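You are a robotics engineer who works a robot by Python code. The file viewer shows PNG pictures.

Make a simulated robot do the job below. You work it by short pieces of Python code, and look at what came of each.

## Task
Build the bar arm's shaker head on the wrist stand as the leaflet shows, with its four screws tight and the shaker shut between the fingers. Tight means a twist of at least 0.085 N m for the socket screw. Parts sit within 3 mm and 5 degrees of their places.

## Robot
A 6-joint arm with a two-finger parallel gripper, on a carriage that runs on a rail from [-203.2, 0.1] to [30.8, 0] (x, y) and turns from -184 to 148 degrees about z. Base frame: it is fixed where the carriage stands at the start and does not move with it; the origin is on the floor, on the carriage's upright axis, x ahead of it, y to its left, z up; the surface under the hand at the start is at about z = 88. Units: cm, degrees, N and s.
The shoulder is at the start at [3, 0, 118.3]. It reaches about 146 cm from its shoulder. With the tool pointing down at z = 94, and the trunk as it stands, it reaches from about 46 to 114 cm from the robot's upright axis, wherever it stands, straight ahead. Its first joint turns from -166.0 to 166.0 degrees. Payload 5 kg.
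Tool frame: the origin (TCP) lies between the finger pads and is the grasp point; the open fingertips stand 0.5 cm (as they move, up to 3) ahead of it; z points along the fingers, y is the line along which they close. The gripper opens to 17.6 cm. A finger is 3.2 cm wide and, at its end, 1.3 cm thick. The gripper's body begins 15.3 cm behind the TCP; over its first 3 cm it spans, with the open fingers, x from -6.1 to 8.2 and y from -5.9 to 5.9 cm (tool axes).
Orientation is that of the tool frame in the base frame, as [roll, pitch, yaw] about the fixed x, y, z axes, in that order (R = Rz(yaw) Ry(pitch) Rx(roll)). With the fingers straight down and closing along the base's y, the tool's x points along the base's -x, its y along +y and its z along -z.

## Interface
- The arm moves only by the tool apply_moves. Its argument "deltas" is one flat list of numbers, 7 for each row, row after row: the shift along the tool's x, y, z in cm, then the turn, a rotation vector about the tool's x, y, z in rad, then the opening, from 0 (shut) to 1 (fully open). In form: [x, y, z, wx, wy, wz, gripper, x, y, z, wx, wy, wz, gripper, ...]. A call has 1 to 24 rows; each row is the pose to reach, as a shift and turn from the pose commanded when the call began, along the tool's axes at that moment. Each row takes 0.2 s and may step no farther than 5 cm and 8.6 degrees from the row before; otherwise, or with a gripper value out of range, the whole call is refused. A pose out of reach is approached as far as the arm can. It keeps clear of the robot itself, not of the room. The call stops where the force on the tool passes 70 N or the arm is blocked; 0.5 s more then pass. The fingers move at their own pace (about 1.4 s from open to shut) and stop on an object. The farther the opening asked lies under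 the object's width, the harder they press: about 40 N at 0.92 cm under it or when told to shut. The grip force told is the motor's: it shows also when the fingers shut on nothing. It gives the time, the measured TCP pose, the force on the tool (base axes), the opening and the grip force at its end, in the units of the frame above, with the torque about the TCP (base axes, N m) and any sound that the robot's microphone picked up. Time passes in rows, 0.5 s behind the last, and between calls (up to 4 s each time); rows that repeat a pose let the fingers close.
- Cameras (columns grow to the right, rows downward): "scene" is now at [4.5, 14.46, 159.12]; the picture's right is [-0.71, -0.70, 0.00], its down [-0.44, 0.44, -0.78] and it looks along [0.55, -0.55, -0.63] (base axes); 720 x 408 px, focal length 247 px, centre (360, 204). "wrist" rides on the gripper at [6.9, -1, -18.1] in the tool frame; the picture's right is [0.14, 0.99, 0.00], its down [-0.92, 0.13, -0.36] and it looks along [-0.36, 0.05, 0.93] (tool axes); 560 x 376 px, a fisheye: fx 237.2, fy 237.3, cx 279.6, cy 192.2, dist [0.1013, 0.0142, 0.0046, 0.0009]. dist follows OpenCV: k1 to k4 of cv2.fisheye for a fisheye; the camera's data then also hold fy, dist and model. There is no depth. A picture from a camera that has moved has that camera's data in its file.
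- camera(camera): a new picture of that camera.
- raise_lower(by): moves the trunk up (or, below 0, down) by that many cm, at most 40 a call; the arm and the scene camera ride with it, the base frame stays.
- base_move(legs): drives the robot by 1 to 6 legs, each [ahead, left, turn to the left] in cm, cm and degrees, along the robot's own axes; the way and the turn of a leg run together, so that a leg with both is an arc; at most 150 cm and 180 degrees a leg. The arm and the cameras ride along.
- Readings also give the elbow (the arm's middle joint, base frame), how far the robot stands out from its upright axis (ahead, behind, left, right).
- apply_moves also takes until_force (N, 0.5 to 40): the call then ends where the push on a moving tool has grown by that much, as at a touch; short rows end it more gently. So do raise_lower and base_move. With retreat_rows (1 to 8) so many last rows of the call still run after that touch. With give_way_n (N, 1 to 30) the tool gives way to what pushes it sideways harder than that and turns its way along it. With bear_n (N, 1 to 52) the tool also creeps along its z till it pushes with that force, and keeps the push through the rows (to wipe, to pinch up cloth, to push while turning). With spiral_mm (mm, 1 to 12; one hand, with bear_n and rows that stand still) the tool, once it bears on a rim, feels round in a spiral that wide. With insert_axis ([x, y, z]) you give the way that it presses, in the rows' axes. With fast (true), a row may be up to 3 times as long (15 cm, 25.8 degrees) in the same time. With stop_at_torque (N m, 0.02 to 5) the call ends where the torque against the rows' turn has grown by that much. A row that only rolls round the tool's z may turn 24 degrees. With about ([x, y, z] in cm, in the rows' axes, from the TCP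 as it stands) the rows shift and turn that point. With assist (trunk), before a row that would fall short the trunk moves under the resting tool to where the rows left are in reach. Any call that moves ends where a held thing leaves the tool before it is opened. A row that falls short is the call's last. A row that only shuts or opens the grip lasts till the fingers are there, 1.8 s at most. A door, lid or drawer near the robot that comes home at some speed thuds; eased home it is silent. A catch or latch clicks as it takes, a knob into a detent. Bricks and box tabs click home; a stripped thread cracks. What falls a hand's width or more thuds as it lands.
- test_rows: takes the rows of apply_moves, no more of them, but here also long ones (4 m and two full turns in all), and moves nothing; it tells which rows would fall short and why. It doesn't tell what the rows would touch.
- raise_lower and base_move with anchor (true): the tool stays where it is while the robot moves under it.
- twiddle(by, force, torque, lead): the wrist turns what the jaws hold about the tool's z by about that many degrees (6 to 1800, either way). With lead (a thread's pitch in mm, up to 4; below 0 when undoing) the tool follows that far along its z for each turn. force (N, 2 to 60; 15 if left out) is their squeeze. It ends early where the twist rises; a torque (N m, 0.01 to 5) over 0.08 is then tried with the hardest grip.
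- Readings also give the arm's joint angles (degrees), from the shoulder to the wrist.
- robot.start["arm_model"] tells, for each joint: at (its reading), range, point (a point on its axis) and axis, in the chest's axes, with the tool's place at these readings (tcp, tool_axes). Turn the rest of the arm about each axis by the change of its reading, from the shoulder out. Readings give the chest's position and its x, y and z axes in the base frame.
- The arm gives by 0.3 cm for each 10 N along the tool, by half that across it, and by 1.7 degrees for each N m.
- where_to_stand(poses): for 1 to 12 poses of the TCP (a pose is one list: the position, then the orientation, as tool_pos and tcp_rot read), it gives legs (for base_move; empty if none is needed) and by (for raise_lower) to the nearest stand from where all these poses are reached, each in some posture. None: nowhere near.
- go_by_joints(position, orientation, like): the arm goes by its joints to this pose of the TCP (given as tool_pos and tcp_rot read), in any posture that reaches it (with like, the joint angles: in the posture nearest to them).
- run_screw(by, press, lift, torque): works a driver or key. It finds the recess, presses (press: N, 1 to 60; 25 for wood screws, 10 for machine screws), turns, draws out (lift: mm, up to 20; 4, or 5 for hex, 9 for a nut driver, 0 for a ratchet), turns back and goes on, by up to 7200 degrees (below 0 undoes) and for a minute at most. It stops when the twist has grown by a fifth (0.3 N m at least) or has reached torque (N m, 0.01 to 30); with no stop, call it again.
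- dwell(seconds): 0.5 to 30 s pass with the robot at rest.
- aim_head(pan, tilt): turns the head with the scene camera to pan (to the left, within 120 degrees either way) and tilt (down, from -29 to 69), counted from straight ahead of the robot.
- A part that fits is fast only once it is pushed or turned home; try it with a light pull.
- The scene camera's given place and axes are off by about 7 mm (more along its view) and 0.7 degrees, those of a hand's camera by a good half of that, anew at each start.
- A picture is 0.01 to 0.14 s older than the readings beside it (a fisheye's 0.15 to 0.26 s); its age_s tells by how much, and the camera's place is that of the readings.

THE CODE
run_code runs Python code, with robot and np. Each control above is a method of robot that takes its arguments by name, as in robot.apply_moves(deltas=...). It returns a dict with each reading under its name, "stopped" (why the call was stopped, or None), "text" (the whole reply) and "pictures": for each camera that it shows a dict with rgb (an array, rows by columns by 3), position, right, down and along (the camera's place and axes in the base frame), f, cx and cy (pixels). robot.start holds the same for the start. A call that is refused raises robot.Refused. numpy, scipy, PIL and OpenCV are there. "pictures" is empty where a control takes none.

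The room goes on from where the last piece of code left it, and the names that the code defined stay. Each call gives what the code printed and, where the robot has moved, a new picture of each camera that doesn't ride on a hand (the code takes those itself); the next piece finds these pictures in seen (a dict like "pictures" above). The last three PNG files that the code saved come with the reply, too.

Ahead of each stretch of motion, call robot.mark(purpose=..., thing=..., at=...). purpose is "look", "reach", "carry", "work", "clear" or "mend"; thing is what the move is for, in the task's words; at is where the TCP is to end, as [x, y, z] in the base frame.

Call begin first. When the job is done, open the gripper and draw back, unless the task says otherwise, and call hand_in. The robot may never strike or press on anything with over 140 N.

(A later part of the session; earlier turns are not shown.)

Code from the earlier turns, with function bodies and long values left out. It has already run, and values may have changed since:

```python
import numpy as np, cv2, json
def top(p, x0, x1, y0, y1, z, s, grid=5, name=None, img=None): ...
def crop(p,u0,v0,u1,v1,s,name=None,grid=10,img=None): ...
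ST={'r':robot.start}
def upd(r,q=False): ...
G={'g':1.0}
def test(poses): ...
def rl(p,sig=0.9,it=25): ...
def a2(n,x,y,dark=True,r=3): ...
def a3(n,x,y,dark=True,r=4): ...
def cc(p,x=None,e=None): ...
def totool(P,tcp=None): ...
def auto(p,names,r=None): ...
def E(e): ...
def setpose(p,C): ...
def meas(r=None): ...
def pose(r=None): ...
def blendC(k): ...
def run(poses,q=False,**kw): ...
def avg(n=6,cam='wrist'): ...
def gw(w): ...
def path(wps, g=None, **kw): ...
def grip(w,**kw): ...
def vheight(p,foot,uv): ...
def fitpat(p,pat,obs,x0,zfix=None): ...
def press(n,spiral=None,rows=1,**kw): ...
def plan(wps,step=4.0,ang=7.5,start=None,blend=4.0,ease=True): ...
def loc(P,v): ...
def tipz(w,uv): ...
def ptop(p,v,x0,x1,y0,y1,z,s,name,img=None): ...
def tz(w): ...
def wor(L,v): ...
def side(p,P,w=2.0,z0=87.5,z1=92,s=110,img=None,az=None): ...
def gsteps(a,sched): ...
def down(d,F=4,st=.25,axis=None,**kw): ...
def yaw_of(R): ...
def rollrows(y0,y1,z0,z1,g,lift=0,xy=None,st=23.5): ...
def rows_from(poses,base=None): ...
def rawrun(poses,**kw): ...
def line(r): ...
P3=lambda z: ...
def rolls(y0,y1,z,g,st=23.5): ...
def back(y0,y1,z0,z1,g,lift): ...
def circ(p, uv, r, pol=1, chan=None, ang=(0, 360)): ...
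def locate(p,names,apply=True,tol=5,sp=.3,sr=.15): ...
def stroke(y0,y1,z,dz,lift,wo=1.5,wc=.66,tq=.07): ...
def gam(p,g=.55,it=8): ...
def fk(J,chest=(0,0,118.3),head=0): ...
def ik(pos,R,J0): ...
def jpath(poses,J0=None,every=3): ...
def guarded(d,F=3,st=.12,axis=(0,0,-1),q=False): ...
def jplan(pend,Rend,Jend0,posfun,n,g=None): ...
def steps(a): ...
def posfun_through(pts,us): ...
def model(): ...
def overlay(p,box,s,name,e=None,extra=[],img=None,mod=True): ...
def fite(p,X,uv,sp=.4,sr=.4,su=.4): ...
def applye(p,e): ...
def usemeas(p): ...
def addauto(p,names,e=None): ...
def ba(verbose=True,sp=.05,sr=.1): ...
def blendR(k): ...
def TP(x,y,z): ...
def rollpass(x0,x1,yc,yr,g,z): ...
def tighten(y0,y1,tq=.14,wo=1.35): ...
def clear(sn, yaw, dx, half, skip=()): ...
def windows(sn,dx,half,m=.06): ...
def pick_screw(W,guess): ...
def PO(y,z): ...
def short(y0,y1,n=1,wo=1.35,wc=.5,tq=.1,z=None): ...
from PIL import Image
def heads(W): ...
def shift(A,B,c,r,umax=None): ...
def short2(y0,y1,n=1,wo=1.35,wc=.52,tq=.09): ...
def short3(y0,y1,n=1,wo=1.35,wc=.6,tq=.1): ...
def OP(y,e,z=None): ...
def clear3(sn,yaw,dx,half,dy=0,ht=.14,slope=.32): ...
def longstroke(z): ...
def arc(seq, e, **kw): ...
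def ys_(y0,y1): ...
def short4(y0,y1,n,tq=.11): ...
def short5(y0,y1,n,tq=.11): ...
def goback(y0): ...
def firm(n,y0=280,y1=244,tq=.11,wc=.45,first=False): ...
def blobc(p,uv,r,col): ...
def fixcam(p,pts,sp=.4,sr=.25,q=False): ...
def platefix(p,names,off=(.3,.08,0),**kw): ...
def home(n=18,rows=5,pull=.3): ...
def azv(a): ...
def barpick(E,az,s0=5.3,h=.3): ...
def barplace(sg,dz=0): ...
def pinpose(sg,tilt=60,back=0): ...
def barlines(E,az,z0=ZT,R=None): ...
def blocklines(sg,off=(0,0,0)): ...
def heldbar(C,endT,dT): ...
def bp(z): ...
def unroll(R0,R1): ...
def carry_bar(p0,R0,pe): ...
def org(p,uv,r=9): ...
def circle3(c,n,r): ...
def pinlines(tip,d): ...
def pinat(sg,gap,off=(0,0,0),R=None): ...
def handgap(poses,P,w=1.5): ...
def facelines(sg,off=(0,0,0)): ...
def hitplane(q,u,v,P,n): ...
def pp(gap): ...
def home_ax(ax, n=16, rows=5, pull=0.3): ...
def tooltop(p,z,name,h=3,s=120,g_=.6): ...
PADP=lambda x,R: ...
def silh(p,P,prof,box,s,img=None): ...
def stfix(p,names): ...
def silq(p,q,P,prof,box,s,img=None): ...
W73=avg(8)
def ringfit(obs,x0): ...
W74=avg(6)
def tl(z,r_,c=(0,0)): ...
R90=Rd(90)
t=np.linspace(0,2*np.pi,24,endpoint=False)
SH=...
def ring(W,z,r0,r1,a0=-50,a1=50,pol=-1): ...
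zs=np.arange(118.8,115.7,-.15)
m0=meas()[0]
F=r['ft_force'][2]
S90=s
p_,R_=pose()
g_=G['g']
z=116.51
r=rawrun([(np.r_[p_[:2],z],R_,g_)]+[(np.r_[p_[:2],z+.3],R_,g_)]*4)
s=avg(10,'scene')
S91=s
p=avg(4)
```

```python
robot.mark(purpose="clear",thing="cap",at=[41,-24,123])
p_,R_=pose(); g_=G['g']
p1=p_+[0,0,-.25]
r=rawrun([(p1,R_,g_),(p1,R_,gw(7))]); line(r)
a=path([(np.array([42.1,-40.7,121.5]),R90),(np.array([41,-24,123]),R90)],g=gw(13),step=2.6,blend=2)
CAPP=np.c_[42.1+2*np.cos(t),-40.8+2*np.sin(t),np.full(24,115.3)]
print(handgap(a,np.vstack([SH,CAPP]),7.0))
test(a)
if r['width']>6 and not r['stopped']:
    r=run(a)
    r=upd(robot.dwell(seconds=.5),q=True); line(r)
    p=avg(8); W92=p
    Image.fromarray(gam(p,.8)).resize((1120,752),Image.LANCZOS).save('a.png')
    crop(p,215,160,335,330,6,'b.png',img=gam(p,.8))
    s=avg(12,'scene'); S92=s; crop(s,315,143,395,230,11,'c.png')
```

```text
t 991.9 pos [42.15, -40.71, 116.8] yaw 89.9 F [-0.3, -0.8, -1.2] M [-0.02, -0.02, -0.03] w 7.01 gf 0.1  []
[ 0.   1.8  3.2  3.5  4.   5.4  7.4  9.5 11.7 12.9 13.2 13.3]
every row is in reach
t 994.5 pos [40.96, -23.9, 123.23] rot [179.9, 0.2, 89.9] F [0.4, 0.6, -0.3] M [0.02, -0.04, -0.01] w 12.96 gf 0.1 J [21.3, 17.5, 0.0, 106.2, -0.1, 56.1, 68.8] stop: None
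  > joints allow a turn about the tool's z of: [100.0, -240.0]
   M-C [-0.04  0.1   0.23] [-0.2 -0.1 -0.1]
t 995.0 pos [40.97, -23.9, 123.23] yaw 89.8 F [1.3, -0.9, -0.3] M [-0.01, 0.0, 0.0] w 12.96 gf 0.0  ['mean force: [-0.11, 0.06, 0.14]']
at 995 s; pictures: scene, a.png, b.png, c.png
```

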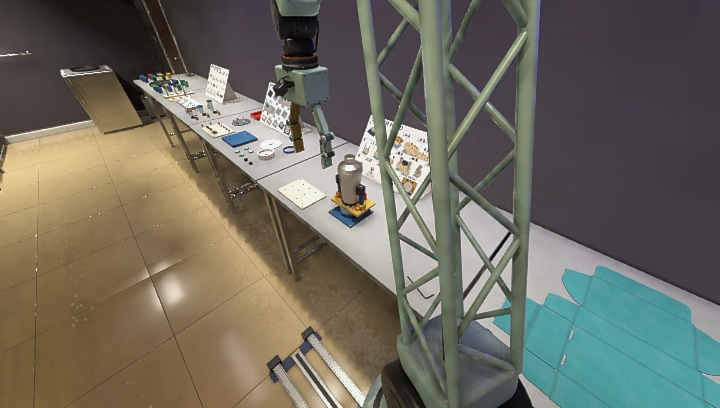

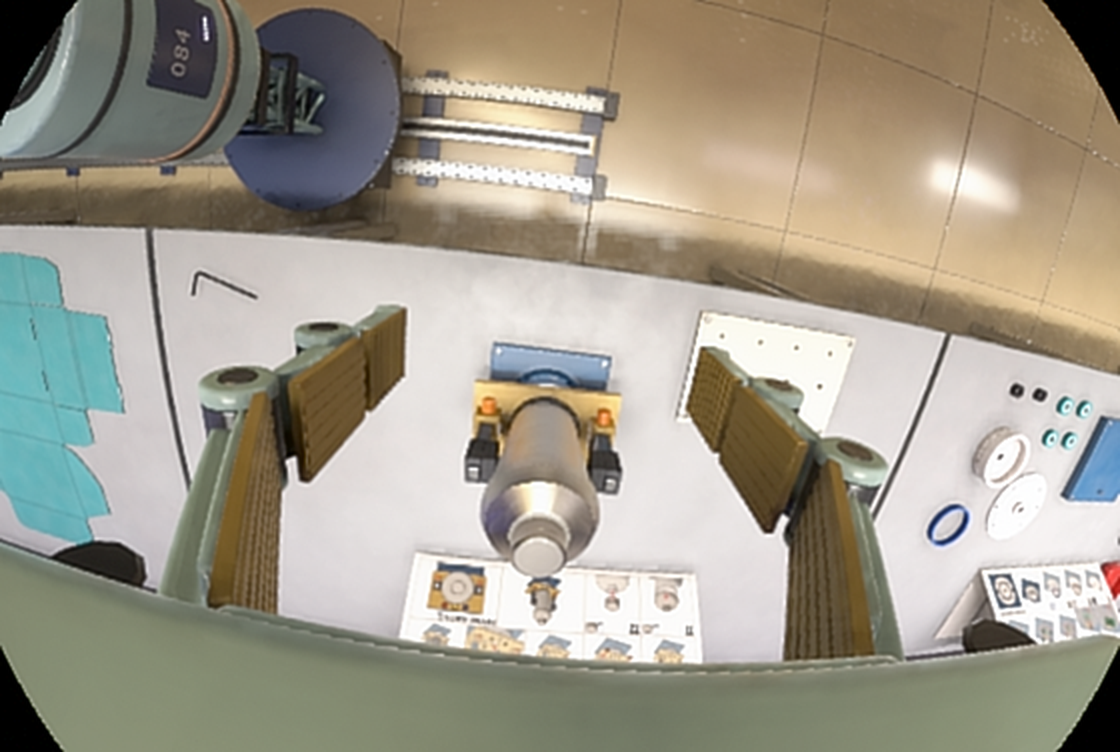

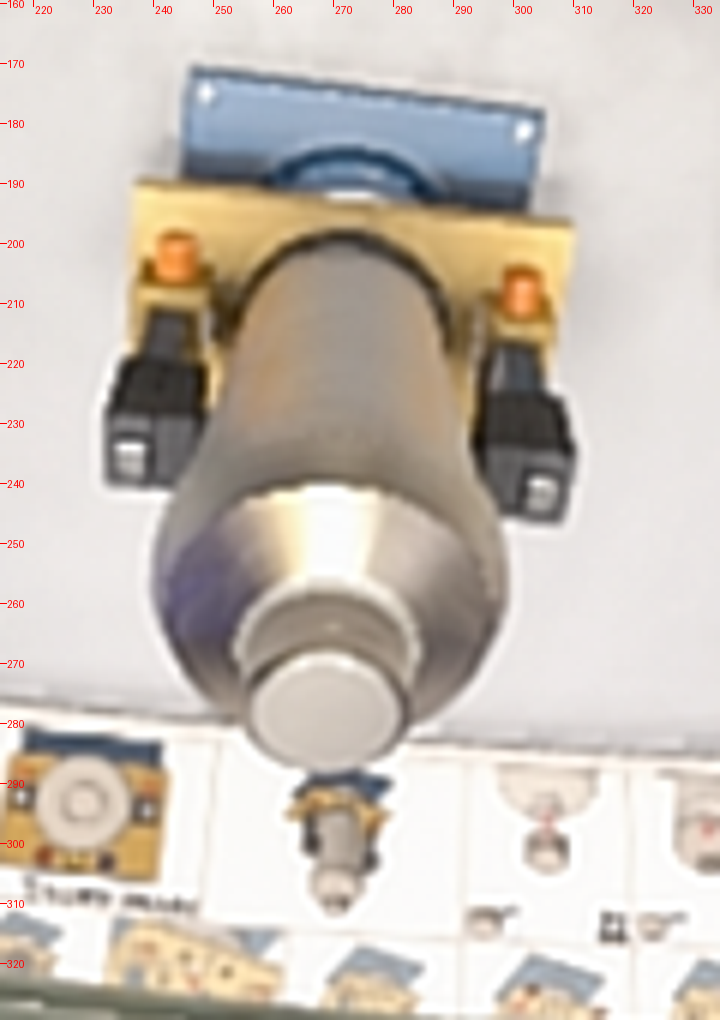

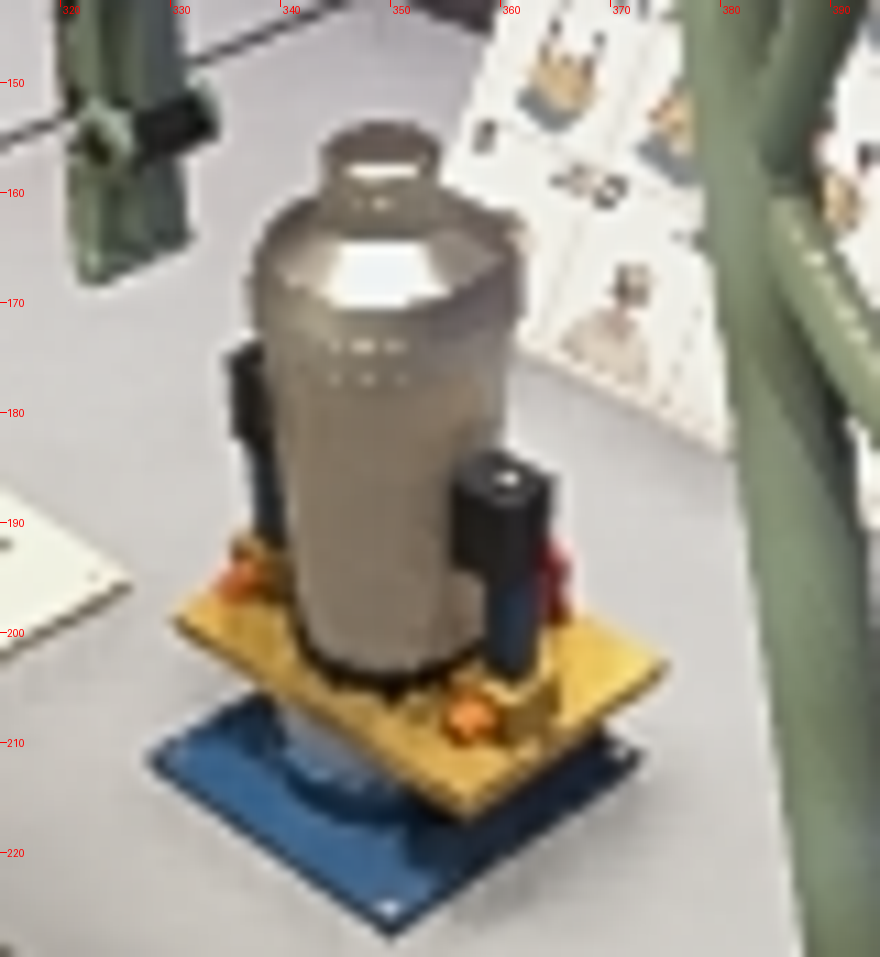

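```python
p=W92
qf=stfix(p,['c_mp','c_pp','h1','h2'])
prof=[(115.3,2.0),(112.6,2.4),(111.4,4.2),(109.3,4.85),(96.0,3.9)]
im=silq(p,qf,np.array([42.17,-40.63]),prof,np.array([225,185,320,295]),9,img=gam(p,1.0)); Image.fromarray(im).save('a.png')
names=[k for k in globals() if k[0]=='W' and k[1:].isdigit()]
for k in sorted(names,key=lambda s:int(s[1:])):
    if int(k[1:])>=60: print(k,np.round(globals()[k]['position'],1),np.round(globals()[k]['along'],2))
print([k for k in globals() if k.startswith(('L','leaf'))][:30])
```

```text
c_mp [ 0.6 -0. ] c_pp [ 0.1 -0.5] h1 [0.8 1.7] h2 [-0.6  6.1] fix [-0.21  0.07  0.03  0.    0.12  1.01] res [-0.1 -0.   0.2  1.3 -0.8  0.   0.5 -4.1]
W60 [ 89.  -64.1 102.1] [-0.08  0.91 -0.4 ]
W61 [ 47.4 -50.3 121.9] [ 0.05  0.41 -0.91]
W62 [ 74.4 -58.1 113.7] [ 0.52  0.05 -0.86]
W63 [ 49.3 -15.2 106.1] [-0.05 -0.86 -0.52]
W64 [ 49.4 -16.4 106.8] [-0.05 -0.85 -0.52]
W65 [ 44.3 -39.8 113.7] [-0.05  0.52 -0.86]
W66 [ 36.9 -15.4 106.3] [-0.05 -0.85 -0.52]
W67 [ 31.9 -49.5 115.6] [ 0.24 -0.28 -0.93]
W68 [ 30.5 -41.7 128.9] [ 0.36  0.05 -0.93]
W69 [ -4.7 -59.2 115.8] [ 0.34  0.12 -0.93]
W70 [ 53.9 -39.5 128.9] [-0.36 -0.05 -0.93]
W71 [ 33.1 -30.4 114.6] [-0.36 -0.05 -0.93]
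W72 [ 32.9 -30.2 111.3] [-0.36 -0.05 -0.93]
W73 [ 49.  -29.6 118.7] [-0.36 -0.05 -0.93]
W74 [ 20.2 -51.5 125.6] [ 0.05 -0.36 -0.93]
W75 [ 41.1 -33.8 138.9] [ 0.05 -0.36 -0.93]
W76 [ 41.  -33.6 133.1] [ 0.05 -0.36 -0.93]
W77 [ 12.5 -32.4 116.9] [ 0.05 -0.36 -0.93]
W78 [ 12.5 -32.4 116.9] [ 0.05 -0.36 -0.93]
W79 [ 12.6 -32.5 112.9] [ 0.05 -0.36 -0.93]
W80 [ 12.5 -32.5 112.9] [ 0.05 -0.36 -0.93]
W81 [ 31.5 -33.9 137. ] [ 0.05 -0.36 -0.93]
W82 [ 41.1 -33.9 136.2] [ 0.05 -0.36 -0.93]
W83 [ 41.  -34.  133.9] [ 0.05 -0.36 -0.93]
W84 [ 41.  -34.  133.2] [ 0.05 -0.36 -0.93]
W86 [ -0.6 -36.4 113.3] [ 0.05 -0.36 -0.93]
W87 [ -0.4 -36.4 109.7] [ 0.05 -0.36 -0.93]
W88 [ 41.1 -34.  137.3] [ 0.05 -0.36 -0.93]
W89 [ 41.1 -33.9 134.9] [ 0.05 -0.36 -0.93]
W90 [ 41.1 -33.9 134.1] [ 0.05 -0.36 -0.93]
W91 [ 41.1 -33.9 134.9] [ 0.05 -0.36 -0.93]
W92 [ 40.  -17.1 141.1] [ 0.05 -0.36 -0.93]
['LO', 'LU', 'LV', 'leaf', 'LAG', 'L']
at 995 s; pictures: a.png
```

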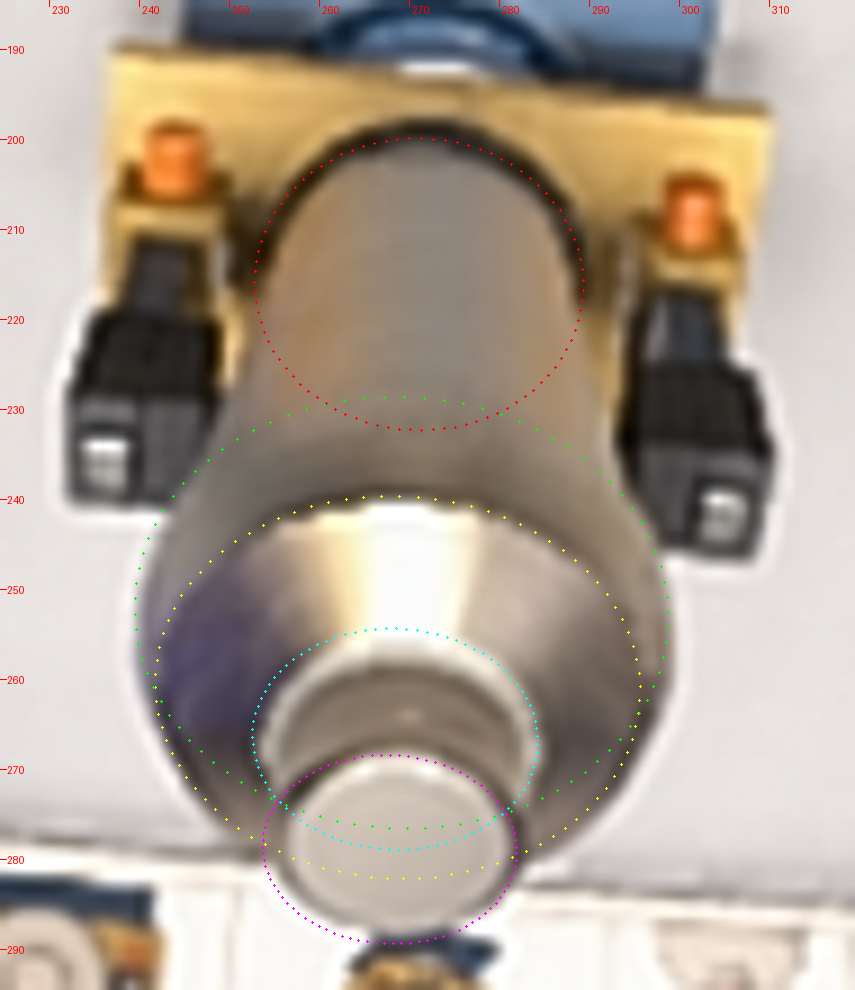

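```python
qf=stfix(W92,['c_mp','c_pp'])
top(qf,38,46.5,-45,-36.5,115.3,70,grid=1,name='a.png',img=gam(W92,1.0))
ims=[]
for W in (W74,W73):
    ims.append(side(W,(42.17,-40.63),9,90,108,40,img=gam(W,.7)))
Image.fromarray(np.hstack(ims)).save('b.png')
```

```text
c_mp [ 0.6 -0. ] c_pp [ 0.1 -0.5] fix [-0.06 -0.03  0.05 -0.03 -0.02 -0.08] res [-0.2 -0.2  0.2  0.2]
elev 47
elev 57
at 995 s; pictures: a.png, b.png
```

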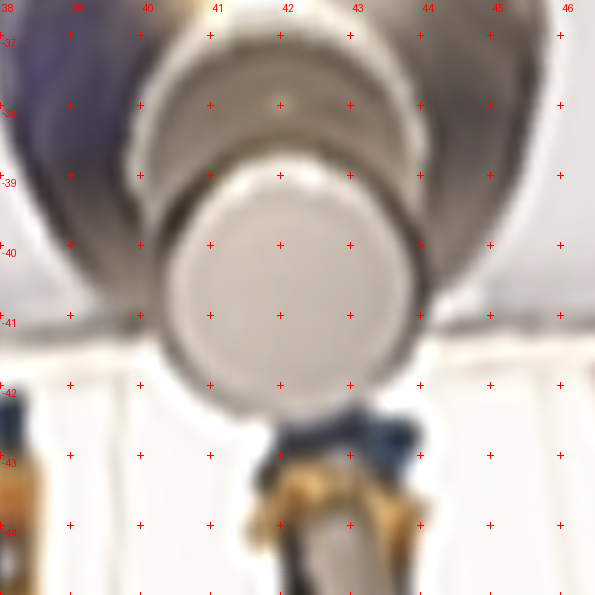

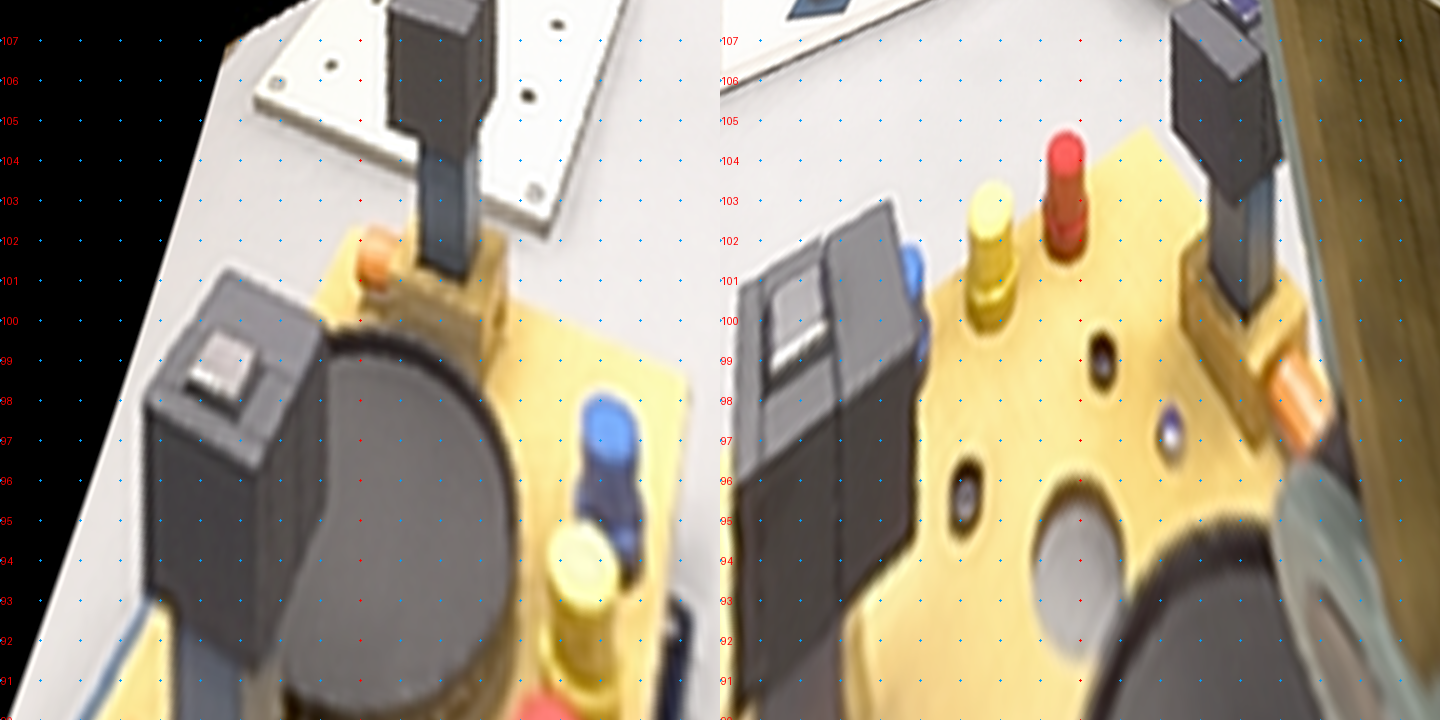

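Request:
hand_in()

```text
Handed in.
```

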